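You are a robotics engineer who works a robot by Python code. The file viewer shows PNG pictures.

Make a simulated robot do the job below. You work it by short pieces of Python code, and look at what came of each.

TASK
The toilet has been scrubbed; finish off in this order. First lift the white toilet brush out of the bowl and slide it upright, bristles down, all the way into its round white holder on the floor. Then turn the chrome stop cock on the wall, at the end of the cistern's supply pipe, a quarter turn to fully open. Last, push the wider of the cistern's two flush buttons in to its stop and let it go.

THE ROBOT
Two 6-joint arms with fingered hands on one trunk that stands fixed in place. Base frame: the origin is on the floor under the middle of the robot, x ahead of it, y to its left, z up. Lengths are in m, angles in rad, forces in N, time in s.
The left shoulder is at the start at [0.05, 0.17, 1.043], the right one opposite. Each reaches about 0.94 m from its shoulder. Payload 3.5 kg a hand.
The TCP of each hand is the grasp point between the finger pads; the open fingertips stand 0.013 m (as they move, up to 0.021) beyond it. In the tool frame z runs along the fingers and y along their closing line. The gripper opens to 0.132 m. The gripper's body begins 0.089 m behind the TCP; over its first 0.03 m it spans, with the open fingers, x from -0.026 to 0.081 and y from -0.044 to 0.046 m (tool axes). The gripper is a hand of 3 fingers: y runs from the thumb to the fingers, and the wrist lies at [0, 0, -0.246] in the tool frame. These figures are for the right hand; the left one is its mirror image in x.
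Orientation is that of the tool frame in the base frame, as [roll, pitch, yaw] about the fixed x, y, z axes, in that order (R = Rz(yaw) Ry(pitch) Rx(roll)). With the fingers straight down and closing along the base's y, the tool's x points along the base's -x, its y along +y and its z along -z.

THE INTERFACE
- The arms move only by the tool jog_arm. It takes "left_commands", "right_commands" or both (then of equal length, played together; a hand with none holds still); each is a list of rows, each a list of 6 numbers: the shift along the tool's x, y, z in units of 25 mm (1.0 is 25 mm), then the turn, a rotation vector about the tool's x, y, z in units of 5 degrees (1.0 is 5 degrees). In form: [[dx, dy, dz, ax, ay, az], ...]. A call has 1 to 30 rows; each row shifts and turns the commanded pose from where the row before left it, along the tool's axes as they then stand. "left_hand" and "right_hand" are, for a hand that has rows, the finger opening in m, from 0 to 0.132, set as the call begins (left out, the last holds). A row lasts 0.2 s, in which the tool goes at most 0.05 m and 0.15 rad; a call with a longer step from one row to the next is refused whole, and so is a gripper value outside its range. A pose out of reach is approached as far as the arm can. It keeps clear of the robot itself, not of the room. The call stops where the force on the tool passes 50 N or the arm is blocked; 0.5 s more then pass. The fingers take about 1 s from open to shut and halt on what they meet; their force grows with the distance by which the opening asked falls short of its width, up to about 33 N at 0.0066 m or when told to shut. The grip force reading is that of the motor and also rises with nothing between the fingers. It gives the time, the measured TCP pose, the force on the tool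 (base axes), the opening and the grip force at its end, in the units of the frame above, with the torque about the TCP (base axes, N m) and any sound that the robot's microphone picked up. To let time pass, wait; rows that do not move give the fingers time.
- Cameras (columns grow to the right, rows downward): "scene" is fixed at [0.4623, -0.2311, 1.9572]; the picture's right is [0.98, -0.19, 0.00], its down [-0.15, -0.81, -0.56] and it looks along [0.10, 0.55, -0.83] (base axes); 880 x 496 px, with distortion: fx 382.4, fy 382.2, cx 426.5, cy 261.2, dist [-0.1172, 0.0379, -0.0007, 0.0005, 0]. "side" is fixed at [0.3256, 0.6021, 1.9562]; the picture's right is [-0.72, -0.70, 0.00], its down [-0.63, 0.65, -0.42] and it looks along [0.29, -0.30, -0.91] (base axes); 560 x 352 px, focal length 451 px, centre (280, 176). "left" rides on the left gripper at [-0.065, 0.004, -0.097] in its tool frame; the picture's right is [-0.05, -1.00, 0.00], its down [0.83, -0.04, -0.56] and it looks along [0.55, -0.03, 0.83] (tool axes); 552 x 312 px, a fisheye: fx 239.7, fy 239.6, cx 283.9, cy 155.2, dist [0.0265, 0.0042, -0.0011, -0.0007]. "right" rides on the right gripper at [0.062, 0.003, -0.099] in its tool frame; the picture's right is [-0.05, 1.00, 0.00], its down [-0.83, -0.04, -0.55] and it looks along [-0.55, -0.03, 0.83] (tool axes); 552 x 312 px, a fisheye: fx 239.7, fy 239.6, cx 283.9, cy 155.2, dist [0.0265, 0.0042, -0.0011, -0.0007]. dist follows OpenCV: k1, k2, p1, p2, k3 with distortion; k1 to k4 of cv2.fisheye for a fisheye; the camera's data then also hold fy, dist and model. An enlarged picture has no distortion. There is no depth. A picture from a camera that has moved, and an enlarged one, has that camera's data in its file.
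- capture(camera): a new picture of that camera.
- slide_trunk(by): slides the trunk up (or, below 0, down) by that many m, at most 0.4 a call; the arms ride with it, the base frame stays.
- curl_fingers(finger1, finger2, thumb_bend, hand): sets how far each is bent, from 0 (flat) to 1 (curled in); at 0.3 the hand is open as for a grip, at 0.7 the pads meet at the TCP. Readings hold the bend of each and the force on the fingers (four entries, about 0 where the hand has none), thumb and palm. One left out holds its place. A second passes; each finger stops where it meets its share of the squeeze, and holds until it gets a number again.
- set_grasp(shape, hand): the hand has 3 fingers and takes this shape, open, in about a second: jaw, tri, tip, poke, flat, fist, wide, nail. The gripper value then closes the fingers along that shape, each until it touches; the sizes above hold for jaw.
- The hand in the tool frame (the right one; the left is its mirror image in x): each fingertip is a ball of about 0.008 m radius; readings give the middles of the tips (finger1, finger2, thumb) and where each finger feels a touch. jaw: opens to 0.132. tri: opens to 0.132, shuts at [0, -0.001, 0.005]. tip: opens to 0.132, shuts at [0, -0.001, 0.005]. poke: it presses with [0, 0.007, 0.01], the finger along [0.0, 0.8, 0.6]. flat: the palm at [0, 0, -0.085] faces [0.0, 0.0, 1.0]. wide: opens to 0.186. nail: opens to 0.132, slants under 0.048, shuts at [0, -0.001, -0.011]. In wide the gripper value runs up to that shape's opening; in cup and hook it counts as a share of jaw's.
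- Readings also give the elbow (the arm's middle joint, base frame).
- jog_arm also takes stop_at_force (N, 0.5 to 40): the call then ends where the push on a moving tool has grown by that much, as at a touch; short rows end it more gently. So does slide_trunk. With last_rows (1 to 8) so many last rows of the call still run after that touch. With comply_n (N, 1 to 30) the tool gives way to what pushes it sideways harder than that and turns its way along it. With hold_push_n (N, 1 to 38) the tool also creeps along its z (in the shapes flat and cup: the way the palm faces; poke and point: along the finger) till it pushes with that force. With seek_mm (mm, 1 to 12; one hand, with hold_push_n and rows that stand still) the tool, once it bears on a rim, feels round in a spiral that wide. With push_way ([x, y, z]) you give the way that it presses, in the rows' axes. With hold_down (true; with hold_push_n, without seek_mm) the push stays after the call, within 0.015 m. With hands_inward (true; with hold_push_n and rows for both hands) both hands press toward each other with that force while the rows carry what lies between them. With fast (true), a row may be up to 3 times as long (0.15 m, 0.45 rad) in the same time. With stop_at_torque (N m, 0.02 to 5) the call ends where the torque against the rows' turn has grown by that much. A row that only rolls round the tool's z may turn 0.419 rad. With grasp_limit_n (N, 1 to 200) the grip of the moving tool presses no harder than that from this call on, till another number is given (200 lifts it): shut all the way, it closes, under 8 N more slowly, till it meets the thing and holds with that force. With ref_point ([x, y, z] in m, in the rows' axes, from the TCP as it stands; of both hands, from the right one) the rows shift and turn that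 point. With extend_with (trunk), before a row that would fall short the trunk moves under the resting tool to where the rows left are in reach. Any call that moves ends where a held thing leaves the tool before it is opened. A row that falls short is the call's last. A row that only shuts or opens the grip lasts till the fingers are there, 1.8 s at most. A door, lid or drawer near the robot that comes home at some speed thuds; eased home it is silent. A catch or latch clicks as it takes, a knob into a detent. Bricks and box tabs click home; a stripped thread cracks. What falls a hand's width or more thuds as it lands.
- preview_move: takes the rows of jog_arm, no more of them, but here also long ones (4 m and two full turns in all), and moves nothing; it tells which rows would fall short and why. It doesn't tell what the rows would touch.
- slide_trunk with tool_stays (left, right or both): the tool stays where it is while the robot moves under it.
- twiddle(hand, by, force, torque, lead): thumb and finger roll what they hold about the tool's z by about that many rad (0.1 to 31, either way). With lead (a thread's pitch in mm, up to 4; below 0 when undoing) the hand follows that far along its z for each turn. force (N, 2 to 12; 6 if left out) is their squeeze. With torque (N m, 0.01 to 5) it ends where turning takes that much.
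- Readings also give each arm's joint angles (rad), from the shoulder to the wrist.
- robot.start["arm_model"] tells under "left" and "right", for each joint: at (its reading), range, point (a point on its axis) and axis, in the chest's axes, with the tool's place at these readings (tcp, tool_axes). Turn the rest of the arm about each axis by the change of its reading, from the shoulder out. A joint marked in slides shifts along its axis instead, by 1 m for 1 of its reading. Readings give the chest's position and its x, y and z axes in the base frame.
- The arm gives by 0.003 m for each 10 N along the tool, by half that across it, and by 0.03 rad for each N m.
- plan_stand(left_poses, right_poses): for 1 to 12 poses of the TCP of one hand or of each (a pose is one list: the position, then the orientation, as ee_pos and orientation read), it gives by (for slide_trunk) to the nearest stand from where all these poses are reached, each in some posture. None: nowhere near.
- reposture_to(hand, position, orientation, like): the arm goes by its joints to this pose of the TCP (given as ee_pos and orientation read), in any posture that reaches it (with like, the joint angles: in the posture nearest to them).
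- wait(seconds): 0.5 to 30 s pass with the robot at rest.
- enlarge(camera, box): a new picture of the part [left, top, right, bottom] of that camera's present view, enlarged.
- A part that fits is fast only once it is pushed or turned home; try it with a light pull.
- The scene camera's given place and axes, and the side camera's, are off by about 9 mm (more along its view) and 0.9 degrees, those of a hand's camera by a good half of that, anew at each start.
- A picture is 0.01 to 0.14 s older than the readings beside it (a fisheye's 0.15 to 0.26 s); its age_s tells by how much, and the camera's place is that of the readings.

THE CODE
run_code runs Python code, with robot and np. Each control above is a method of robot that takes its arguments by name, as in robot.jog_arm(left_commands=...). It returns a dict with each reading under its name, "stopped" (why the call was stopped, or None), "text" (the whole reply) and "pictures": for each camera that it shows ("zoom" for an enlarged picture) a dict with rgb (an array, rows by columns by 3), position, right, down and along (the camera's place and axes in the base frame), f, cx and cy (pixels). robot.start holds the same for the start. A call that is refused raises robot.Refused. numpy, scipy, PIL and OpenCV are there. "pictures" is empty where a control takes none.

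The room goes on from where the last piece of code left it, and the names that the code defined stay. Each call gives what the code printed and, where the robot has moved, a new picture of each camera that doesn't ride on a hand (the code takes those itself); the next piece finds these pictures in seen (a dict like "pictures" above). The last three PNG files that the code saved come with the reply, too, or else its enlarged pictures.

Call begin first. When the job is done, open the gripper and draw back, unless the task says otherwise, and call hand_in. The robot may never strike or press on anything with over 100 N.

Request:
begin()

```text
The code runs in /workdir/runs/start0.
time: 0.0
left_ee_pos: [0.6827, 0.1685, 1.0838]
left_orientation: [3.139, 0.002, 3.142]
left_wrist_force: [-0.2, 0.6, 1.0]
left_torque: [0.01, -0.01, 0.01]
left_gripper_width: 0.1316
left_grip_force: 0.1
left_shape: jaw
left_bend: [0.3, 0.3, 0.3]
left_finger forces: [0.0, 0.0, 0.0, 0.1, 0.0, 0.0]
left_fingertips: [[-0.0118, 0.074, 0.005], [0.0119, 0.0739, 0.0044], [0.0008, -0.0746, 0.0037]]
left_joint angles: [-0.002, 2.0, 0.0, 0.276, -0.003, -1.998, 1.571]
left_elbow: [0.59, 0.1672, 1.2894]
right_ee_pos: [0.6821, -0.1699, 1.0804]
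right_orientation: [-3.14, -0.001, 3.141]
right_wrist_force: [-1.0, -0.2, 0.9]
right_torque: [0.02, 0.03, 0.02]
right_gripper_width: 0.1318
right_grip_force: 0.0
right_shape: jaw
right_bend: [0.3, 0.3, 0.3]
right_finger forces: [0.0, 0.1, 0.0, 0.1, 0.0, 0.0]
right_fingertips: [[0.0119, 0.0747, 0.005], [-0.0121, 0.0741, 0.0053], [-0.0001, -0.0745, 0.0033]]
right_joint angles: [0.0, 1.993, 0.0, 0.272, 0.0, -1.993, -1.571]
right_elbow: [0.5917, -0.1708, 1.2847]
trunk travel left (down, up): [-0.528, 0.182]
chest position: [0.0001, -0.0007, 1.0424]
chest axes: [[1.0, 0.0, -0.0004], [0.0, 1.0, 0.0], [0.0004, 0.0, 1.0]]
at 0 s; pictures: scene, side
```

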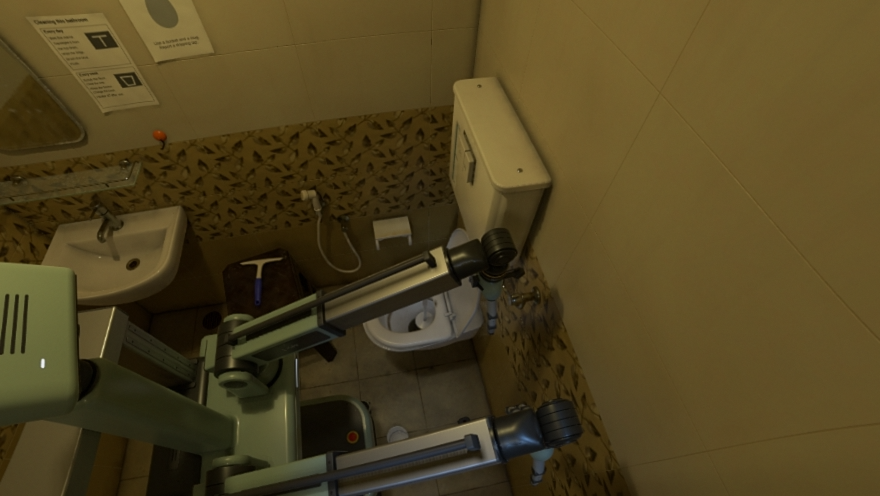

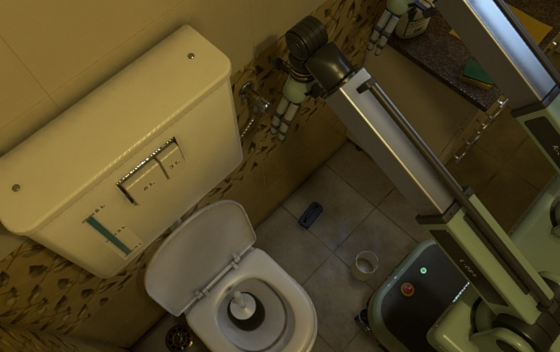

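```python
import numpy as np, cv2, json
from PIL import Image
print(robot.start.keys())
print(robot.start['arm_model'])
for k,v in robot.start['pictures'].items():
    print(k,{a:b for a,b in v.items() if a!='rgb'})
def save(p,name,scale=1):
    im=Image.fromarray(p['rgb'] if isinstance(p,dict) else p)
    if scale!=1: im=im.resize((int(im.width*scale),int(im.height*scale)),Image.LANCZOS)
    im.save(name)
l=robot.capture(camera='left'); r=robot.capture(camera='right')
save(l['pictures']['left'],'l.png',2); save(r['pictures']['right'],'r.png',2)
print({a:b for a,b in l['pictures']['left'].items() if a!='rgb'})
z=robot.enlarge(camera='side',box=[130,180,410,352])
save(z['pictures']['zoom'],'z.png')
print({a:b for a,b in z['pictures']['zoom'].items() if a!='rgb'}, z['pictures']['zoom']['rgb'].shape)
```

```text
dict_keys(['stopped', 'text', 'time', 'left_ee_pos', 'left_orientation', 'left_wrist_force', 'left_torque', 'left_gripper_width', 'left_grip_force', 'left_shape', 'left_bend', 'left_finger forces', 'left_fingertips', 'left_joint angles', 'left_elbow', 'right_ee_pos', 'right_orientation', 'right_wrist_force', 'right_torque', 'right_gripper_width', 'right_grip_force', 'right_shape', 'right_bend', 'right_finger forces', 'right_fingertips', 'right_joint angles', 'right_elbow', 'trunk travel left (down, up)', 'chest position', 'chest axes', 'pictures', 'arm_model'])
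{'left': {'at': [-0.00105, 1.99945, 0.0, 0.27489, -0.00314, -1.9977, 1.5708], 'range': [[-1.8675, 1.8675], [0.66323, 2.40855], [0.0, 0.0], [0.0, 0.27925], [-2.86234, 2.86234], [-2.00713, 2.00713], [-3.00197, 3.00197]], 'point': [[0.0496, 0.17, -0.1293], [0.0496, 0.17, 0.0007], [0.3224, 0.1697, 0.1255], [0.5906, 0.1694, 0.2482], [0.5906, 0.1694, 0.2482], [0.6815, 0.1693, 0.2898], [0.6816, 0.1695, 0.2248]], 'axis': [[-0.0004, 0.0, 1.0], [-0.0011, -1.0, 0.0], [0.0, 0.0, 0.0], [0.9094, -0.001, 0.416], [-0.9094, 0.001, -0.416], [0.0002, -1.0, -0.0028], [-0.0021, -0.0028, 1.0]], 'slides': [False, False, False, True, False, False, False], 'tcp': [0.682, 0.17, 0.0435], 'tool_axes': [[-1.0, -0.0003, -0.0021], [-0.0003, 1.0, 0.0028], [0.0021, 0.0028, -1.0]]}, 'right': {'at': [0.0, 1.99317, 0.0, 0.27279, 0.0, -1.99317, -1.5708], 'range': [[-1.8675, 1.8675], [0.66323, 2.40855], [0.0, 0.0], [0.0, 0.27925], [-2.86234, 2.86234], [-2.00713, 2.00713], [-3.00197, 3.00197]], 'point': [[0.0496, -0.17, -0.1293], [0.0496, -0.17, 0.0007], [0.3232, -0.17, 0.1238], [0.5902, -0.17, 0.244], [0.5902, -0.17, 0.244], [0.6814, -0.17, 0.285], [0.6815, -0.17, 0.22]], 'axis': [[0.0004, 0.0, -1.0], [0.0, -1.0, 0.0], [0.0, 0.0, 0.0], [0.912, 0.0, 0.4103], [0.912, 0.0, 0.4103], [0.0, -1.0, 0.0], [0.0004, 0.0, -1.0]], 'slides': [False, False, False, True, False, False, False], 'tcp': [0.6815, -0.17, 0.0386], 'tool_axes': [[-1.0, 0.0001, -0.0004], [0.0001, 1.0, 0.0], [0.0004, 0.0, -1.0]]}}
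scene {'position': array([ 0.4623, -0.2311,  1.9572]), 'right': array([ 0.9824, -0.1866,  0.    ]), 'down': array([-0.1548, -0.815 , -0.5584]), 'along': array([ 0.1042,  0.5486, -0.8296]), 'f': 382.4, 'cx': 426.5, 'cy': 261.2, 'fy': 382.2, 'dist': array([-0.1172,  0.0379, -0.0007,  0.0005,  0.    ]), 'model': 'radial', 'age_s': 0.099}
right {'position': array([ 0.6194, -0.1666,  1.1786]), 'right': array([ 0.0515,  0.9986, -0.    ]), 'down': array([ 0.8301, -0.0428,  0.5559]), 'along': array([ 0.5552, -0.0287, -0.8313]), 'f': 239.7, 'cx': 283.9, 'cy': 155.2, 'fy': 239.6, 'dist': array([ 0.0265,  0.0042, -0.0011, -0.0007]), 'model': 'fisheye', 'age_s': 0.213}
left {'position': array([0.746 , 0.1726, 1.1826]), 'right': array([ 0.0513, -0.9986, -0.0025]), 'down': array([-0.8315, -0.0441,  0.5538]), 'along': array([-0.5533, -0.0263, -0.8326]), 'f': 239.7, 'cx': 283.9, 'cy': 155.2, 'fy': 239.6, 'dist': array([ 0.0265,  0.0042, -0.0011, -0.0007]), 'model': 'fisheye', 'age_s': 0.255}
side {'position': array([0.3256, 0.6021, 1.9562]), 'right': array([-0.7165, -0.6976,  0.    ]), 'down': array([-0.6338,  0.6509, -0.4178]), 'along': array([ 0.2915, -0.2993, -0.9085]), 'f': 451.3, 'cx': 280.0, 'cy': 176.0, 'age_s': 0.065}
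{'position': array([0.746 , 0.1726, 1.1826]), 'right': array([ 0.0513, -0.9986, -0.0025]), 'down': array([-0.8315, -0.0441,  0.5538]), 'along': array([-0.5533, -0.0263, -0.8326]), 'f': 239.7, 'cx': 283.9, 'cy': 155.2, 'fy': 239.6, 'dist': array([ 0.0265,  0.0042, -0.0011, -0.0007]), 'model': 'fisheye', 'age_s': 0.255}
{'position': array([0.3256, 0.6021, 1.9562]), 'right': array([-0.7165, -0.6976,  0.    ]), 'down': array([-0.6338,  0.6509, -0.4178]), 'along': array([ 0.2915, -0.2993, -0.9085]), 'f': 902.6, 'cx': 300.0, 'cy': 0.0, 'age_s': 0.065} (352, 560, 3)
at 0 s; pictures: l.png, r.png, z.png
```

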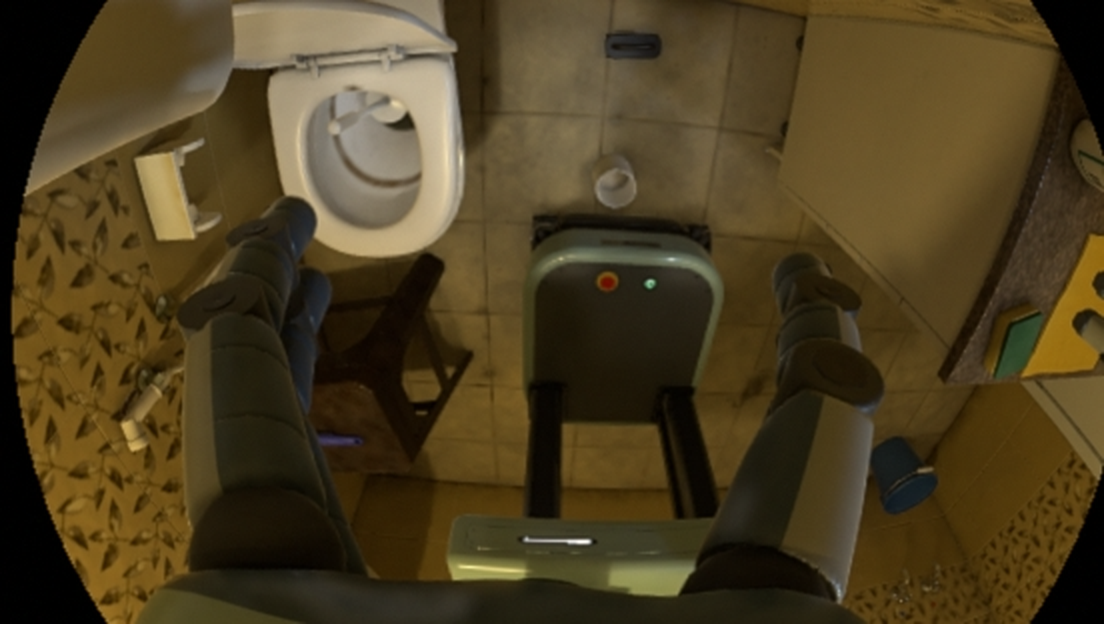

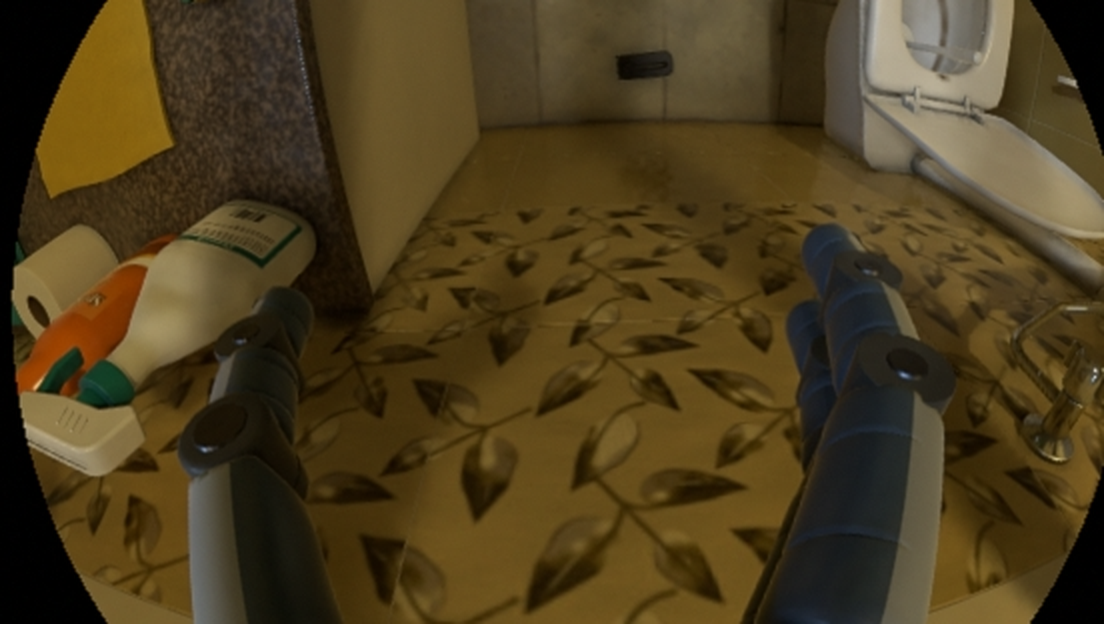

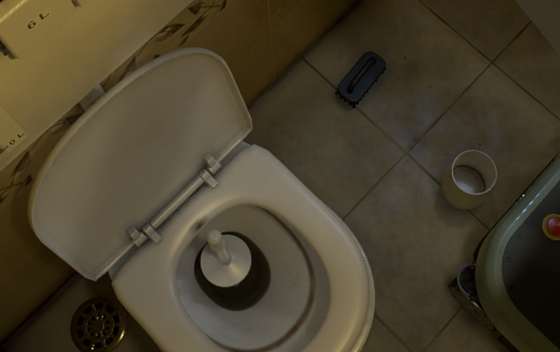

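```python
from scipy.spatial.transform import Rotation as Rot
def ray(p,u,v):
    f=p['f'];fy=p.get('fy',f)
    if 'dist' in p and p.get('model')=='fisheye':
        K=np.array([[f,0,p['cx']],[0,fy,p['cy']],[0,0,1.]])
        x,y=cv2.fisheye.undistortPoints(np.array([[[u,v]]],float),K,np.array(p['dist'],float))[0,0]
    elif 'dist' in p:
        K=np.array([[f,0,p['cx']],[0,fy,p['cy']],[0,0,1.]])
        x,y=cv2.undistortPointsIter(np.array([[[u,v]]],float),K,np.array(p['dist'],float),None,None,(3,100,1e-9))[0,0]
    else:
        x,y=(u-p['cx'])/f,(v-p['cy'])/fy
    d=x*np.array(p['right'])+y*np.array(p['down'])+np.array(p['along'])
    return np.array(p['position'],float),d/np.linalg.norm(d)
def proj(p,X):
    X=np.atleast_2d(np.array(X,float))-np.array(p['position'])
    c=np.stack([X@np.array(p['right']),X@np.array(p['down']),X@np.array(p['along'])],1)
    f=p['f'];fy=p.get('fy',f)
    K=np.array([[f,0,p['cx']],[0,fy,p['cy']],[0,0,1.]])
    if p.get('model')=='fisheye' and 'dist' in p:
        r=np.hypot(c[:,0],c[:,1]); th=np.arctan2(r,c[:,2]); k=p['dist']
        td=th*(1+k[0]*th**2+k[1]*th**4+k[2]*th**6+k[3]*th**8)
        return np.stack([f*td*c[:,0]/r+p['cx'],fy*td*c[:,1]/r+p['cy']],1)
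    elif 'dist' in p:
        return cv2.projectPoints(c,np.zeros(3),np.zeros(3),K,np.array(p['dist'],float))[0][:,0]
    return np.stack([f*c[:,0]/c[:,2]+p['cx'],fy*c[:,1]/c[:,2]+p['cy']],1)
def tri(*rays):
    A=np.zeros((3,3));b=np.zeros(3)
    for o,d in rays:
        M=np.eye(3)-np.outer(d,d);A+=M;b+=M@o
    X=np.linalg.solve(A,b)
    res=[np.linalg.norm((np.eye(3)-np.outer(d,d))@(X-o)) for o,d in rays]
    return X,np.round(res,4)
def onplane(r,axis,val):
    o,d=r; t=(val-o[axis])/d[axis]; return o+t*d
np.set_printoptions(precision=4,suppress=True)
def zoom(cam,box,name=None,scale=1,gamma=0.7):
    p=robot.enlarge(camera=cam,box=list(box))['pictures']['zoom']
    if name:
        im=(255*(p['rgb']/255.)**gamma).astype(np.uint8)
        save(im,name,scale)
    return p
zs1=zoom('side',[200,260,300,340],'a.png',1.5)
zc1=zoom('scene',[370,270,490,350],'b.png')
zl1=zoom('left',[130,10,240,110],'c.png',1.5)
for z in (zs1,zc1,zl1): print(z['rgb'].shape,{a:b for a,b in z.items() if a!='rgb'})
```

```text
(352, 560, 3) {'position': array([0.3256, 0.6021, 1.9562]), 'right': array([-0.7165, -0.6976,  0.    ]), 'down': array([-0.6338,  0.6509, -0.4178]), 'along': array([ 0.2915, -0.2993, -0.9085]), 'f': 1985.7, 'cx': 412.0, 'cy': -369.6, 'age_s': 0.065}
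(497, 880, 3) {'position': array([ 0.4623, -0.2311,  1.9572]), 'right': array([ 0.9824, -0.1866,  0.    ]), 'down': array([-0.1548, -0.815 , -0.5584]), 'along': array([ 0.1042,  0.5486, -0.8296]), 'f': 2350.5, 'cx': 418.2, 'cy': -54.2, 'age_s': 0.099}
(552, 552, 3) {'position': array([0.746 , 0.1726, 1.1826]), 'right': array([ 0.0513, -0.9986, -0.0025]), 'down': array([-0.8315, -0.0441,  0.5538]), 'along': array([-0.5533, -0.0263, -0.8326]), 'f': 829.6, 'cx': 707.1, 'cy': 689.6, 'age_s': 0.255}
at 0 s; pictures: a.png, b.png, c.png
```

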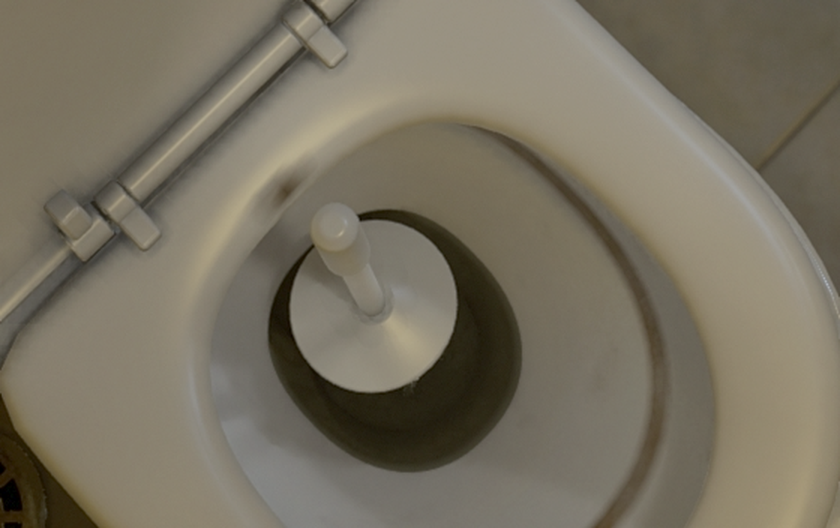

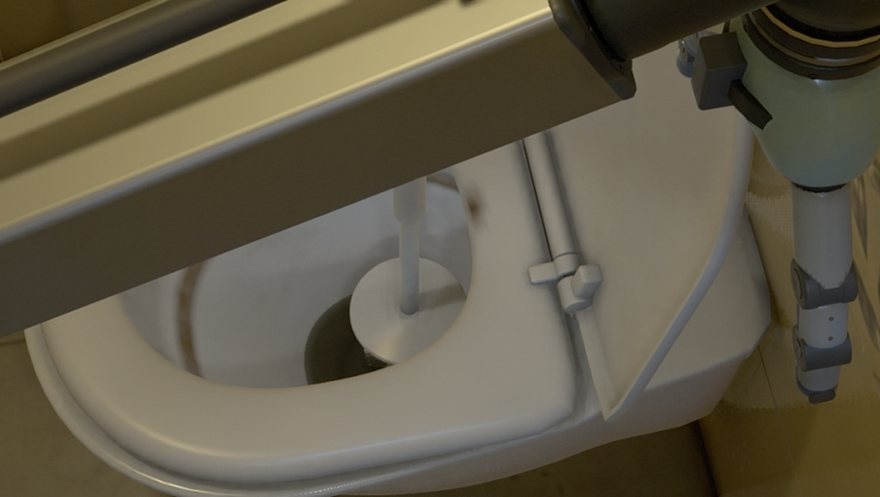

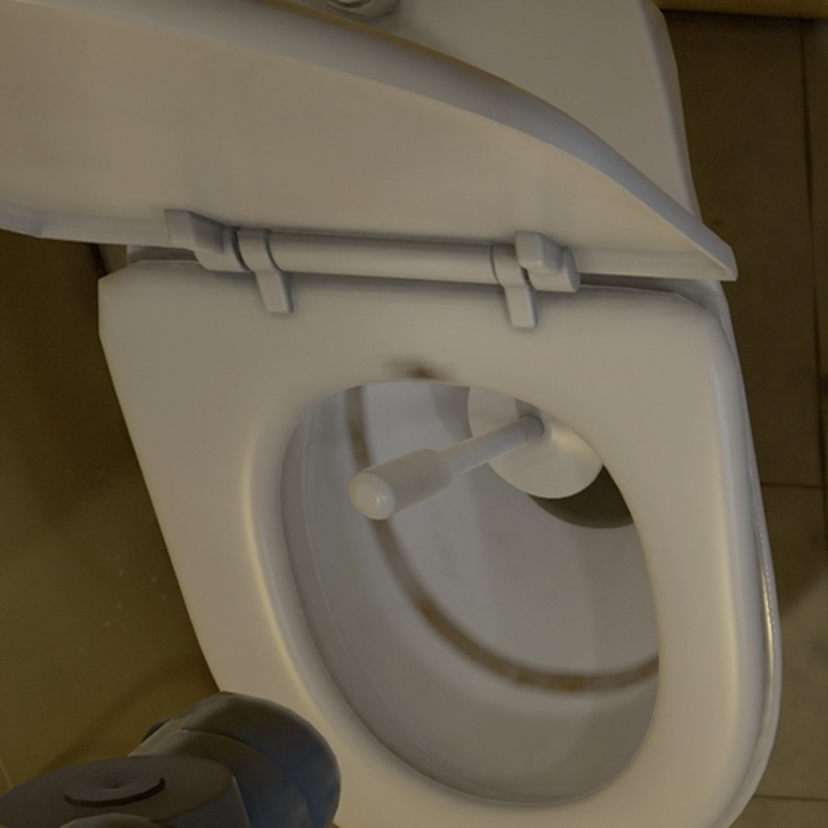

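```python
top=tri(ray(zs1,335/1.5,226/1.5),ray(zl1,373/1.5,492/1.5)); print('top',top)
disc=tri(ray(zs1,374/1.5,306/1.5),ray(zl1,535/1.5,428/1.5),ray(zc1,409,308)); print('disc',disc)
gl=tri(ray(zs1,350/1.5,258/1.5),ray(zl1,435/1.5,470/1.5),ray(zc1,409,218)); print('grip low',gl)
print('hinge', tri(ray(zs1,335/1.5,58/1.5),ray(zl1,525/1.5,321/1.5),ray(zc1,533,274)))
zs2=zoom('side',[335,235,400,295],'a.png',1.5)
zc2=zoom('scene',[360,410,440,460],'b.png')
zl2=zoom('left',[277,62,337,122],'c.png',1.5)
```

```text
top (array([0.6046, 0.5149, 0.5042]), array([0.0035, 0.0035]))
disc (array([0.6013, 0.5182, 0.3024]), array([0.0077, 0.0143, 0.015 ]))
grip low (array([0.6014, 0.5189, 0.4516]), array([0.0073, 0.0128, 0.0142]))
hinge (array([0.6769, 0.4547, 0.4614]), array([0.0068, 0.0139, 0.0143]))
at 0 s; pictures: a.png, b.png, c.png
```

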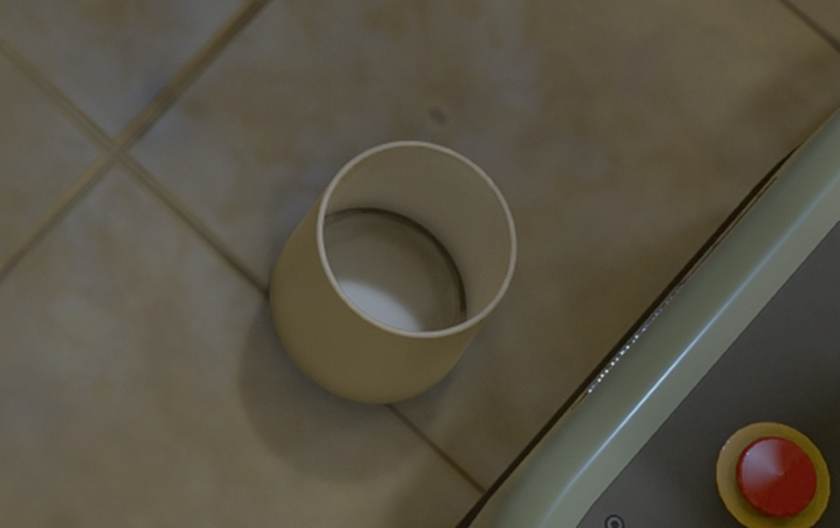

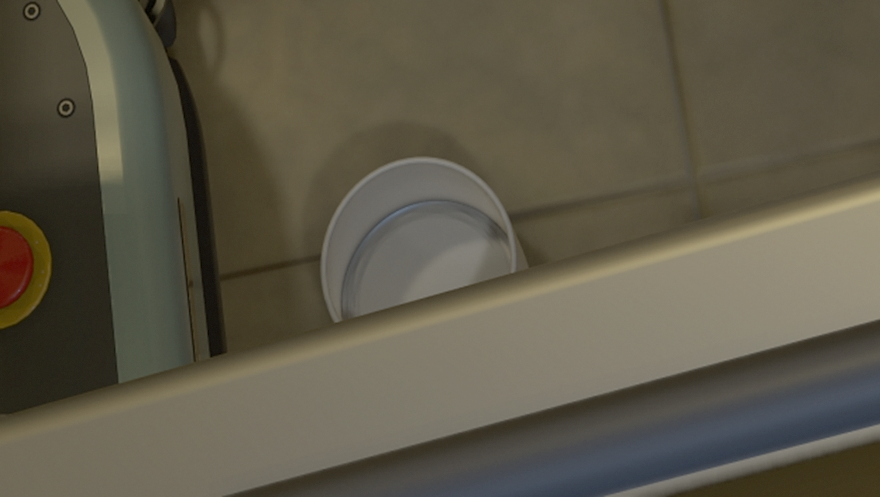

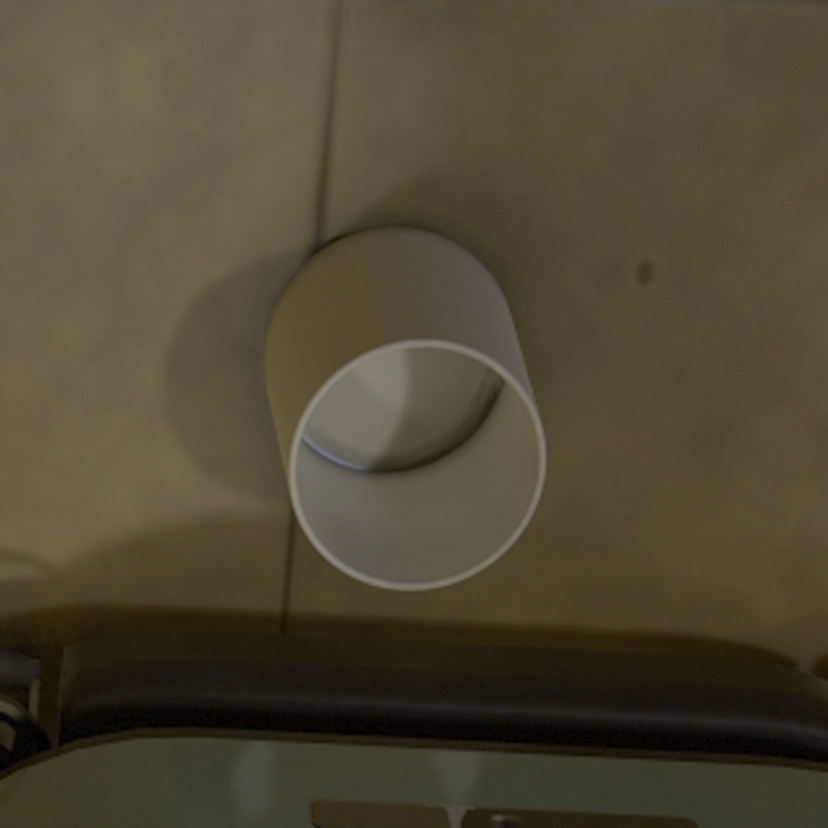

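```python
hr=tri(ray(zs2,416/1.5,239/1.5),ray(zl2,417/1.5,465/1.5),ray(zc2,419,262)); print('holder rim',hr)
print(tri(ray(zs2,416/1.5,239/1.5),ray(zl2,417/1.5,465/1.5)))
print('diam',(516-317)/1.5/zs2['f']*np.dot(hr[0]-zs2['position'],zs2['along']), (546-289)/1.5/zl2['f']*np.dot(hr[0]-zl2['position'],zl2['along']))
print('spot',tri(ray(zs2,437/1.5,116/1.5),ray(zl2,645/1.5,271/1.5)))
zs3=zoom('side',[215,65,295,145],'a.png',1.5)
zc3=zoom('scene',[485,255,565,325],'b.png')
zs4=zoom('side',[70,120,210,260],'c.png',2)
```

```text
holder rim (array([0.3914, 0.0513, 0.174 ]), array([0.0104, 0.0115, 0.0093]))
(array([0.388 , 0.0396, 0.1396]), array([0.007, 0.007]))
diam 0.09035414383638835 0.08883346679186879
spot (array([ 0.4247, -0.0562,  0.0096]), array([0.0074, 0.0074]))
at 0 s; pictures: a.png, b.png, c.png
```

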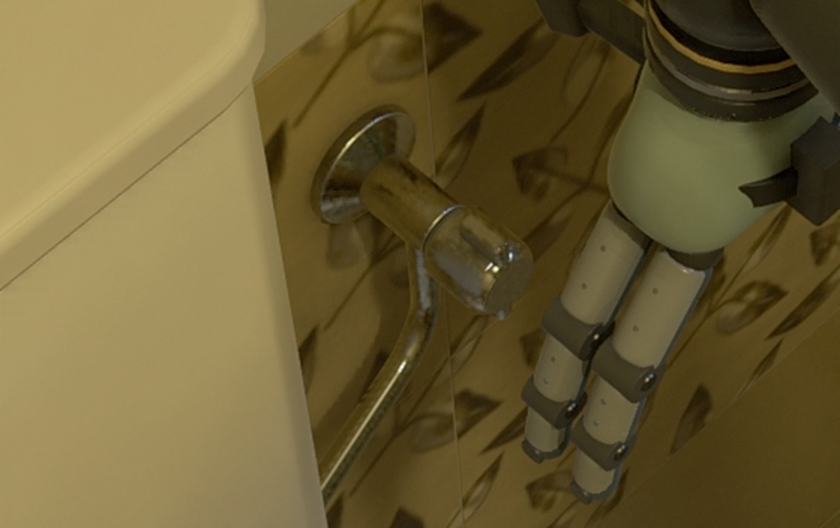

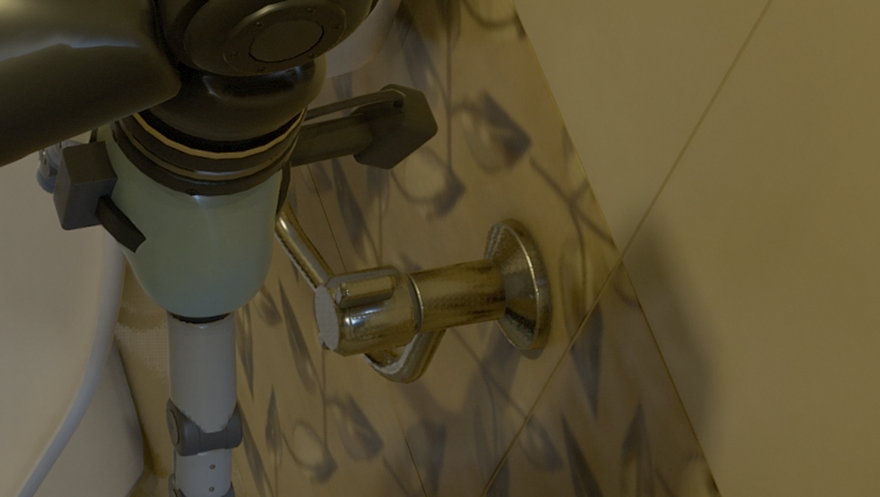

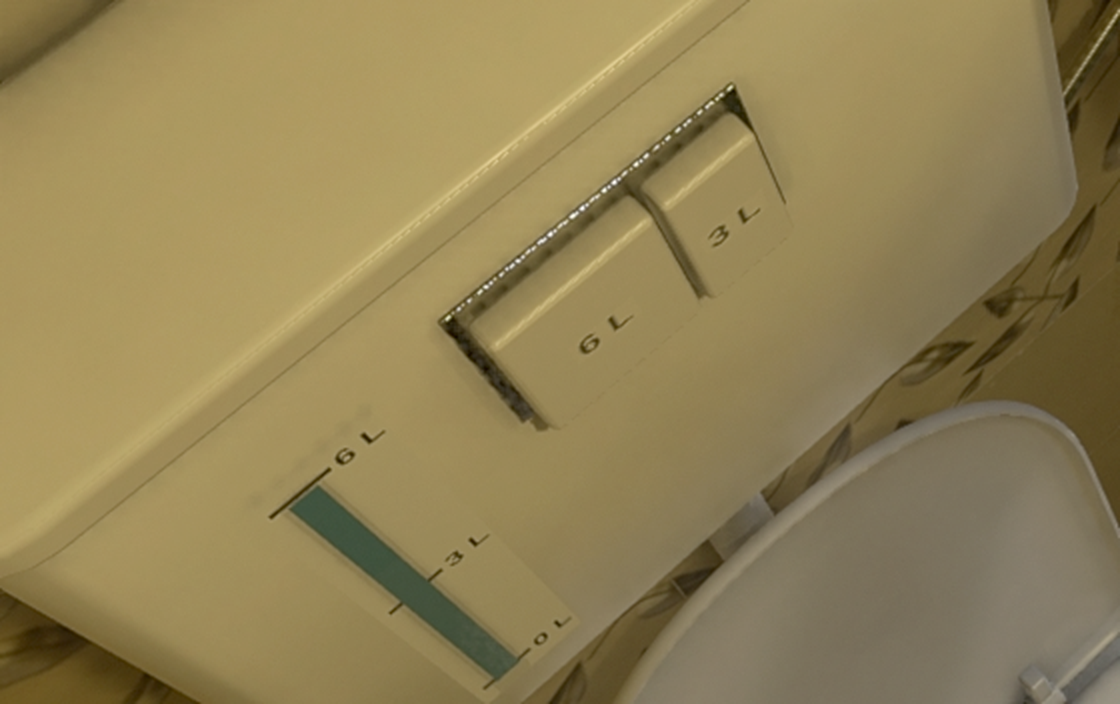

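```python
print('cock face',tri(ray(zs3,507/1.5,285/1.5),ray(zc3,327,318)))
print('rose',tri(ray(zs3,365/1.5,163/1.5),ray(zc3,520,285)))
zc4=zoom('scene',[15,0,225,120],'a.png',1.3)
zc5=zoom('scene',[420,90,540,210],'b.png',1)
zr1=zoom('right',[470,130,552,250],'c.png',1.5)
```

```text
cock face (array([0.7644, 0.1982, 1.0549]), array([0.0061, 0.0061]))
rose (array([0.8399, 0.1971, 1.0558]), array([0.0073, 0.0073]))
at 0 s; pictures: a.png, b.png, c.png
```

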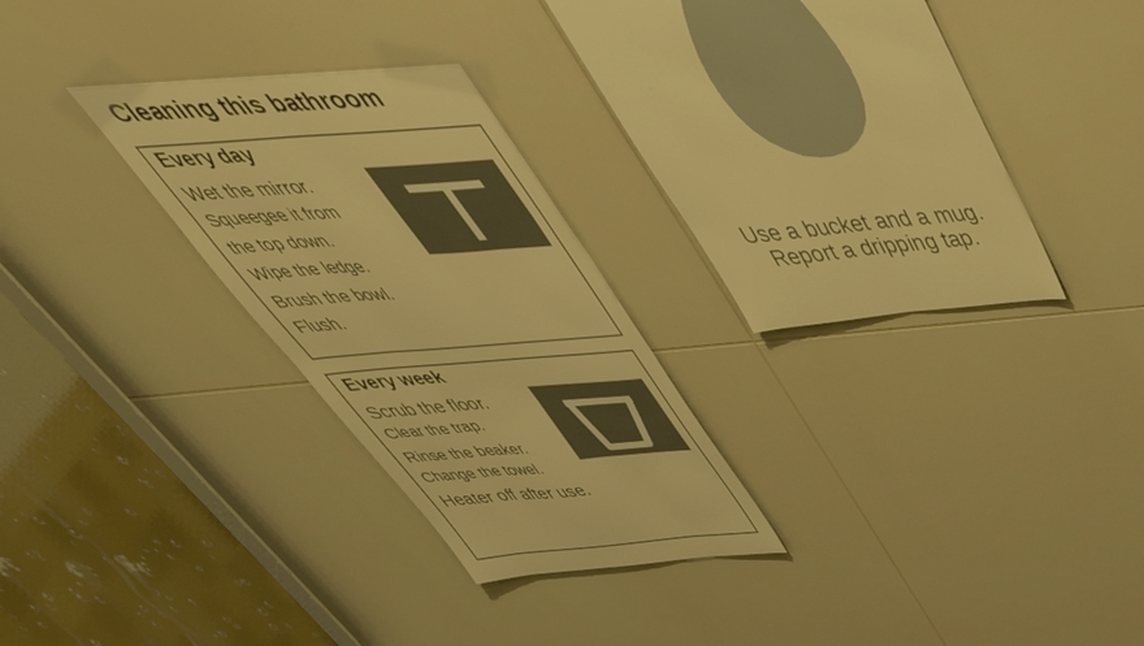

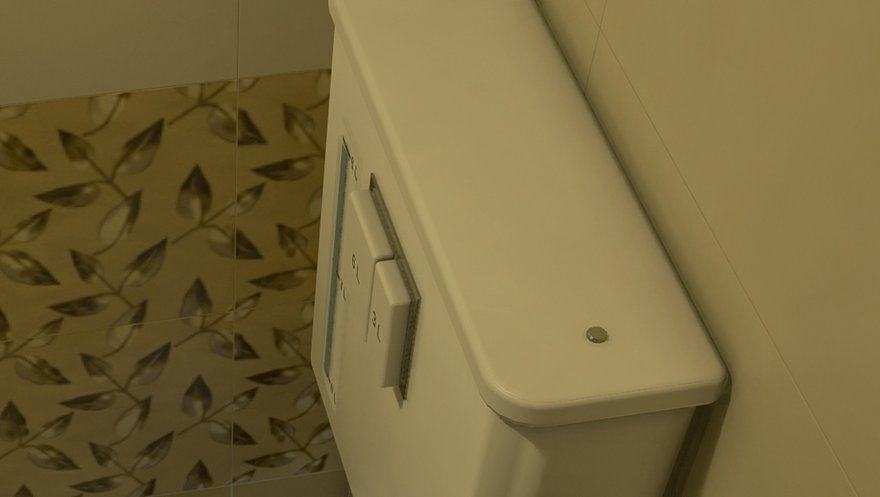

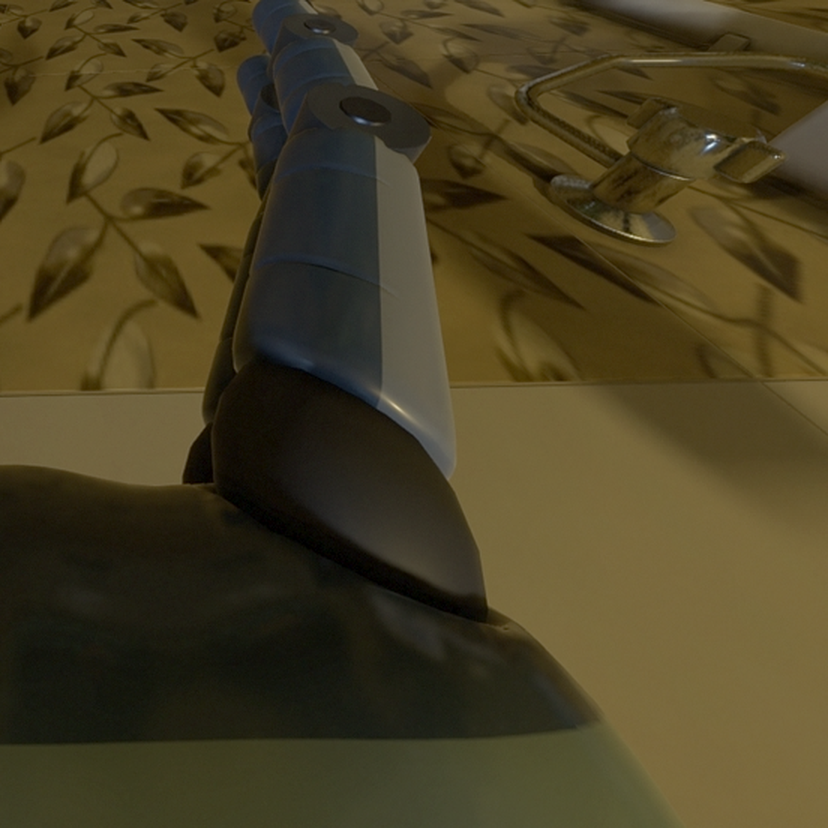

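```python
S=robot.start['pictures']; sc,sd,lf,rt=S['scene'],S['side'],S['left'],S['right']
print('screw near',tri(ray(sd,191,56),ray(zc5,597,335)))
print('screw far',tri(ray(sd,16,188),ray(sc,479,86)))
print('6L',tri(ray(zs4,606/2,333/2),ray(zc5,355,269)))
print('3L',tri(ray(zs4,734/2,224/2),ray(zc5,376,327)))
print('plate TR',tri(ray(zs4,733/2,85/2),ray(zc5,419,297)))
print('plate TL',tri(ray(zs4,440/2,321/2),ray(zc5,372,175)))
print('gauge top',tri(ray(zs4,305/2,497/2),ray(zc5,345,150)))
print('gauge bot',tri(ray(zs4,506/2,670/2),ray(zc5,328,372)))
print('counter corner',tri(ray(sd,488,113),ray(lf,943/2,380/2)))
print('estop',tri(ray(sd,408,290),ray(lf,607/2,283/2),ray(sc,352,437)))
print('counter wall', onplane(ray(rt,372/2,305/2),0,0.84))
print('scrubber',tri(ray(sd,310,213),ray(lf,633/2,45/2),ray(rt,644/2,66/2)))
print('seat front', onplane(ray(lf,385/2,256/2),2,0.44), 'seat right',onplane(ray(lf,462/2,170/2),2,0.44))
print('lid top', onplane(ray(rt,1100/2,215/2),1,0.52))
print('base front',onplane(ray(lf,620/2,218/2),2,0.1),onplane(ray(lf,620/2,232/2),2,0.25))
print('squeegee',tri(ray(sc,258,303),ray(lf,360/2,441/2)))
```

```text
screw near (array([0.7788, 0.3546, 1.3692]), array([0.0084, 0.0084]))
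screw far (array([0.7735, 0.6832, 1.3782]), array([0.0095, 0.0095]))
6L (array([0.6939, 0.5417, 1.2749]), array([0.0075, 0.0075]))
3L (array([0.6948, 0.4862, 1.2736]), array([0.0072, 0.0072]))
plate TR (array([0.7115, 0.4611, 1.3167]), array([0.0079, 0.0079]))
plate TL (array([0.7109, 0.5787, 1.3188]), array([0.0078, 0.0078]))
gauge top (array([0.7095, 0.6435, 1.2914]), array([0.0083, 0.0083]))
gauge bot (array([0.7101, 0.6434, 1.0831]), array([0.0076, 0.0076]))
counter corner (array([ 0.3932, -0.3747,  0.7866]), array([0.0019, 0.0019]))
estop (array([0.213 , 0.0637, 0.2864]), array([0.0105, 0.0115, 0.011 ]))
counter wall [ 0.84   -0.3598  0.8253]
scrubber (array([0.7171, 0.011 , 0.0256]), array([0.0072, 0.014 , 0.0073]))
seat front [0.3534 0.4864 0.44  ] seat right [0.5154 0.3336 0.44  ]
lid top [0.7555 0.52   0.8047]
base front [0.3034 0.0253 0.1   ] [0.3325 0.0424 0.25  ]
squeegee (array([-0.1234,  0.6423,  0.4865]), array([0.0162, 0.0162]))
at 0 s; pictures: none, as the robot has not moved
```

```python
from scipy.spatial.transform import Slerp
ST={'r':robot.start}
def upd(r):
    ST['r']=r; return r
def pose(hand):
    r=ST['r']; return np.array(r[hand+'_ee_pos'],float),Rot.from_euler('xyz',r[hand+'_orientation'])
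def mkrows(p0,R0,p1,R1,step=0.025,astep=0.1,n=None):
    p1=np.array(p1,float)
    ang=(R0.inv()*R1).magnitude()
    if n is None: n=max(1,int(np.ceil(max(np.linalg.norm(p1-p0)/step,ang/astep))))
    rv=(R0.inv()*R1).as_rotvec()/n
    rows=[];R=R0
    for i in range(n):
        d=R.inv().apply((p1-p0)/n)
        rows.append([float(x) for x in np.r_[d/0.025,np.degrees(rv)/5]])
        R=R*Rot.from_rotvec(rv)
    return rows
def brief(r,hand):
    print(f"t={r['time']:.1f} {hand} pos",np.array(r[hand+'_ee_pos']),'rpy',np.array(r[hand+'_orientation']),'F',r[hand+'_wrist_force'],'T',r[hand+'_torque'],'w',r[hand+'_gripper_width'],'g',r[hand+'_grip_force'],'q',r[hand+'_joint angles'],'chest',r['chest position'][2],'stopped',r['stopped'])
    for ln in r['text'].split('\n'):
        k=ln.split(':')[0]
        if not(k.startswith('left_') or k.startswith('right_') or k in('time','chest position','chest axes','trunk travel left (down, up)')): print('   >>',ln)
def move(hand,p1=None,R1=None,step=0.025,astep=0.1,d=None,grip=None,pv=False,**kw):
    p0,R0=pose(hand)
    if d is not None: p1=p0+np.array(d)
    if p1 is None: p1=p0
    if R1 is None: R1=R0
    rows=mkrows(p0,R0,p1,R1,step,astep)
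    if pv:
        print(robot.preview_move(**{hand+'_commands':rows[:30]})['text']); return
    if grip is not None: kw[hand+'_hand']=grip
    for i in range(0,len(rows),30):
        r=upd(robot.jog_arm(**{hand+'_commands':rows[i:i+30]},**kw))
        if r['stopped']: break
    brief(r,hand); return r
def down(yaw):  # tool x at heading yaw (deg), z down
    return Rot.from_euler('xyz',[np.pi,0,np.radians(yaw)])
def cap(cam,name=None,scale=2,gamma=0.7):
    p=robot.capture(camera=cam)['pictures'][cam]
    if name: save((255*(p['rgb']/255.)**gamma).astype(np.uint8),name,scale)
    return p
def ik(hand,p,R,zs):
    w=np.array(p)-0.246*R.as_matrix()[:,2]; s=np.array([0.05,0.17 if hand=='left' else -0.17,zs])
    v=w-s;L=np.linalg.norm(v);el=np.degrees(np.arcsin(v[2]/L));pit=np.degrees(np.arccos(np.dot(v/L,R.as_matrix()[:,2])))
    return dict(L=round(L,3),el=round(el,1),pan=round(np.degrees(np.arctan2(v[1],v[0])),1),pitch=round(pit,1),ok=bool(0.42<=L<=0.699 and -52<el<48 and pit<115))
move('left',[0.53,0.17,0.97],down(180),pv=True)
move('left',[0.53,0.17,0.97],down(180))
```

```text
every row is in reach
left fingertips at the last pose, as now bent (base frame): [[0.542, 0.246, 0.966], [0.518, 0.246, 0.966], [0.53, 0.097, 0.967]]
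t=2.6 left pos [0.5302 0.1725 0.9709] rpy [3.139 0.002 3.142] F [0.6, 0.9, 0.1] T [0.03, -0.01, 0.04] w 0.1316 g 0.0 q [0.003, 1.922, 0.0, 0.091, -0.003, -1.92, 1.567] chest 1.0424 stopped None
   >> left joints allow a turn about the tool's z of: [4.538, -1.396]
at 3 s; pictures: scene, side
```

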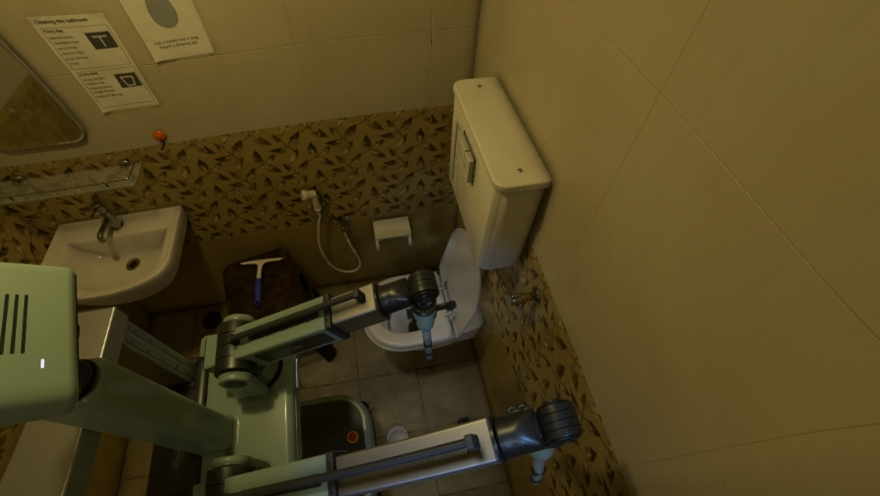

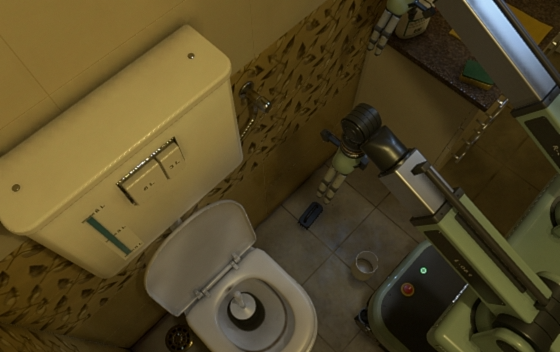

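```python
L1=cap('left')
uv=proj(L1,[0.39,0.045,0.14])[0]; print(uv)
def zoomat(cam,P,X,half,name=None,scale=1,gamma=0.7):
    u,v=proj(P,X)[0]; H,W=P['rgb'].shape[:2]
    l=int(np.clip(u-half,0,W-2*half));t=int(np.clip(v-half,0,H-2*half))
    return zoom(cam,[l,t,l+2*half,t+2*half],name,scale,gamma)
zh1=zoomat('left',L1,[0.39,0.045,0.14],30,'a.png',1.5)
move('right',[0.55,-0.17,0.98],down(180))
move('left',None,down(90),astep=0.14)
move('left',None,down(0),astep=0.14)
L2=cap('left','b.png')
```

```text
[315.047   67.9328]
t=4.5 right pos [ 0.5512 -0.1695  0.9786] rpy [-3.14   0.001  3.141] F [-0.5, -0.6, -0.6] T [0.03, -0.04, 0.0] w 0.1318 g 0.0 q [0.0, 1.922, 0.0, 0.113, 0.0, -1.92, -1.571] chest 1.0424 stopped None
   >> right joints allow a turn about the tool's z of: [4.538, -1.396]
t=7.5 left pos [0.5303 0.1725 0.9712] rpy [-3.139  0.004  1.57 ] F [-0.1, -0.5, 0.3] T [-0.02, 0.01, 0.01] w 0.1316 g 0.1 q [0.005, 1.923, 0.0, 0.091, 0.003, -1.923, -0.005] chest 1.0424 stopped None
   >> left joints allow a turn about the tool's z of: [2.967, -2.967]
t=10.4 left pos [0.5302 0.1724 0.9707] rpy [-3.141  0.004  0.001] F [0.1, 0.2, -0.5] T [0.02, 0.01, -0.02] w 0.1316 g 0.0 q [0.003, 1.92, 0.0, 0.091, 0.0, -1.923, -1.571] chest 1.0424 stopped None
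   >> left joints allow a turn about the tool's z of: [1.396, -4.538]
at 10 s; pictures: scene, side, a.png, b.png
```

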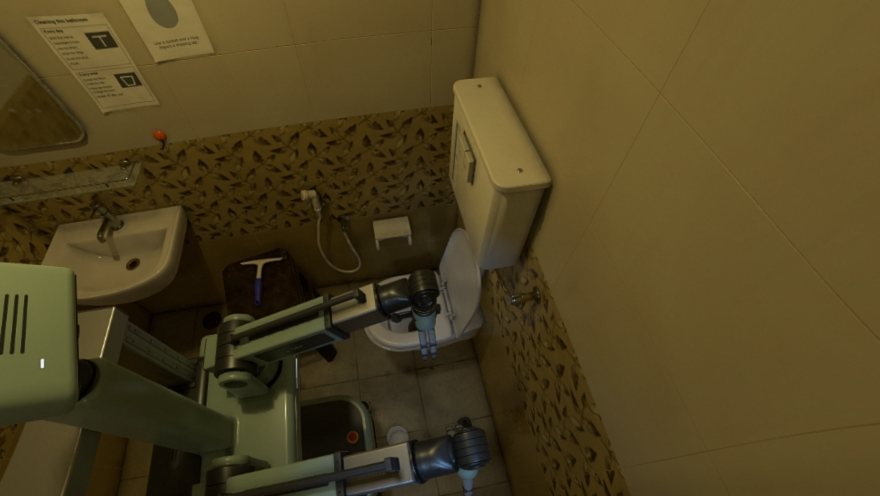

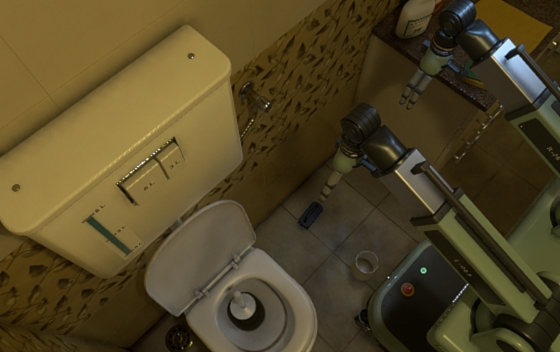

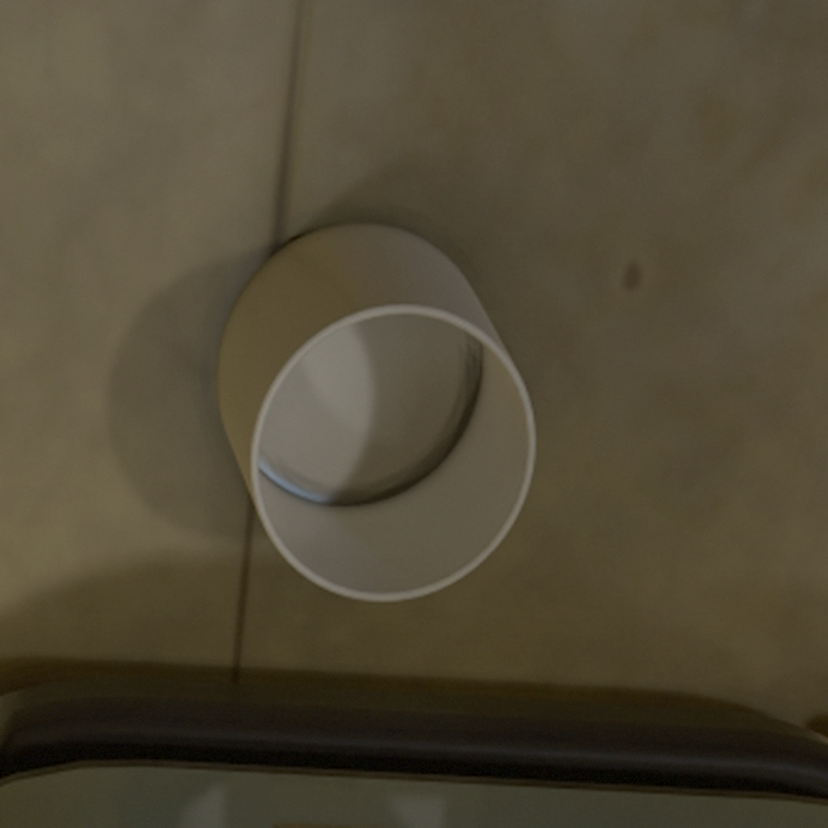

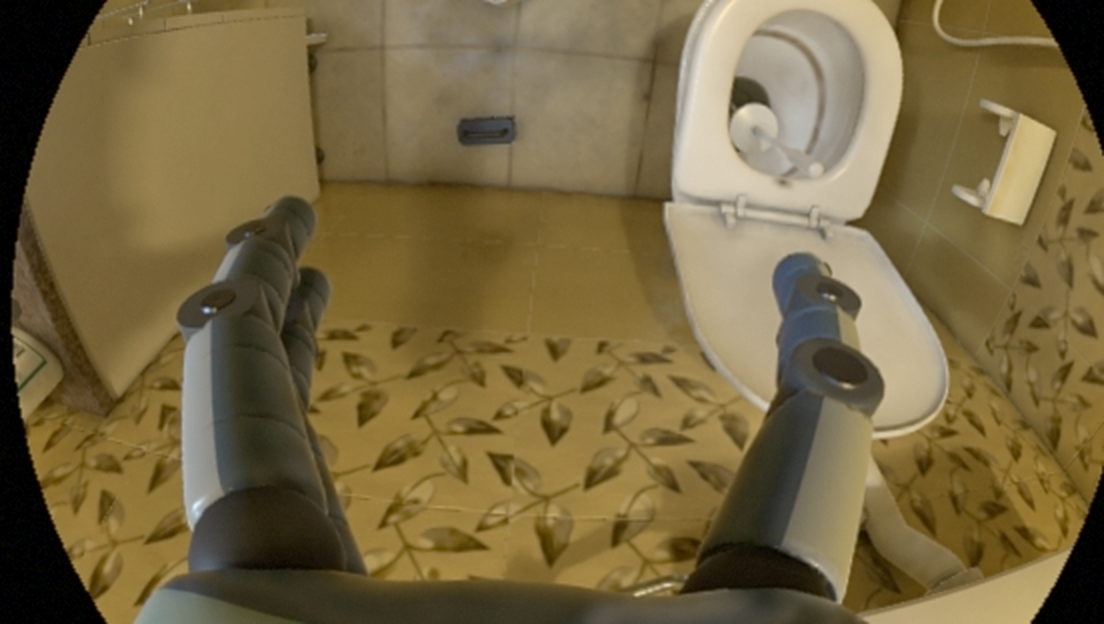

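```python
zs=ST['r']['chest position'][2]
for p in ([0.47,0.10,0.7],[0.42,0.06,0.45],[0.39,0.045,0.40]): print(ik('left',p,down(0),zs))
move('left',[0.53,0.15,0.78],down(0),step=0.035)
move('left',[0.42,0.06,0.45],down(0),step=0.035)
V=[]
def view(cam,X,half,name,scale=1.5):
    P=cap(cam); z=zoomat(cam,P,X,half,name,scale); z['tcp']=pose(cam) if cam in('left','right') else None
    return z
H0=np.array([0.39,0.045,0.14])
V.append(view('left',H0,55,'a.png'))
P=cap('left','b.png')
```

```text
{'L': np.float64(0.437), 'el': np.float64(-12.8), 'pan': np.float64(-9.5), 'pitch': np.float64(77.2), 'ok': True}
{'L': np.float64(0.519), 'el': np.float64(-41.9), 'pan': np.float64(-16.6), 'pitch': np.float64(48.1), 'ok': True}
{'L': np.float64(0.537), 'el': np.float64(-47.6), 'pan': np.float64(-20.2), 'pitch': np.float64(42.4), 'ok': True}
t=12.2 left pos [0.5293 0.1473 0.781 ] rpy [ 3.14  -0.001 -0.002] F [0.1, 0.6, -0.1] T [0.0, 0.01, -0.02] w 0.1316 g 0.2 q [-0.044, 1.541, 0.0, 0.059, 0.0, -1.538, -1.531] chest 1.0424 stopped None
   >> left joints allow a turn about the tool's z of: [1.396, -4.538]
t=14.8 left pos [0.4223 0.062  0.4488] rpy [-3.141 -0.002  0.005] F [-0.4, -0.8, -0.1] T [0.0, 0.01, 0.01] w 0.1316 g 0.1 q [-0.283, 0.84, 0.0, 0.099, -0.003, -0.838, -1.281] chest 1.0424 stopped None
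   >> left joints allow a turn about the tool's z of: [1.745, -4.189]
at 15 s; pictures: scene, side, a.png, b.png
```

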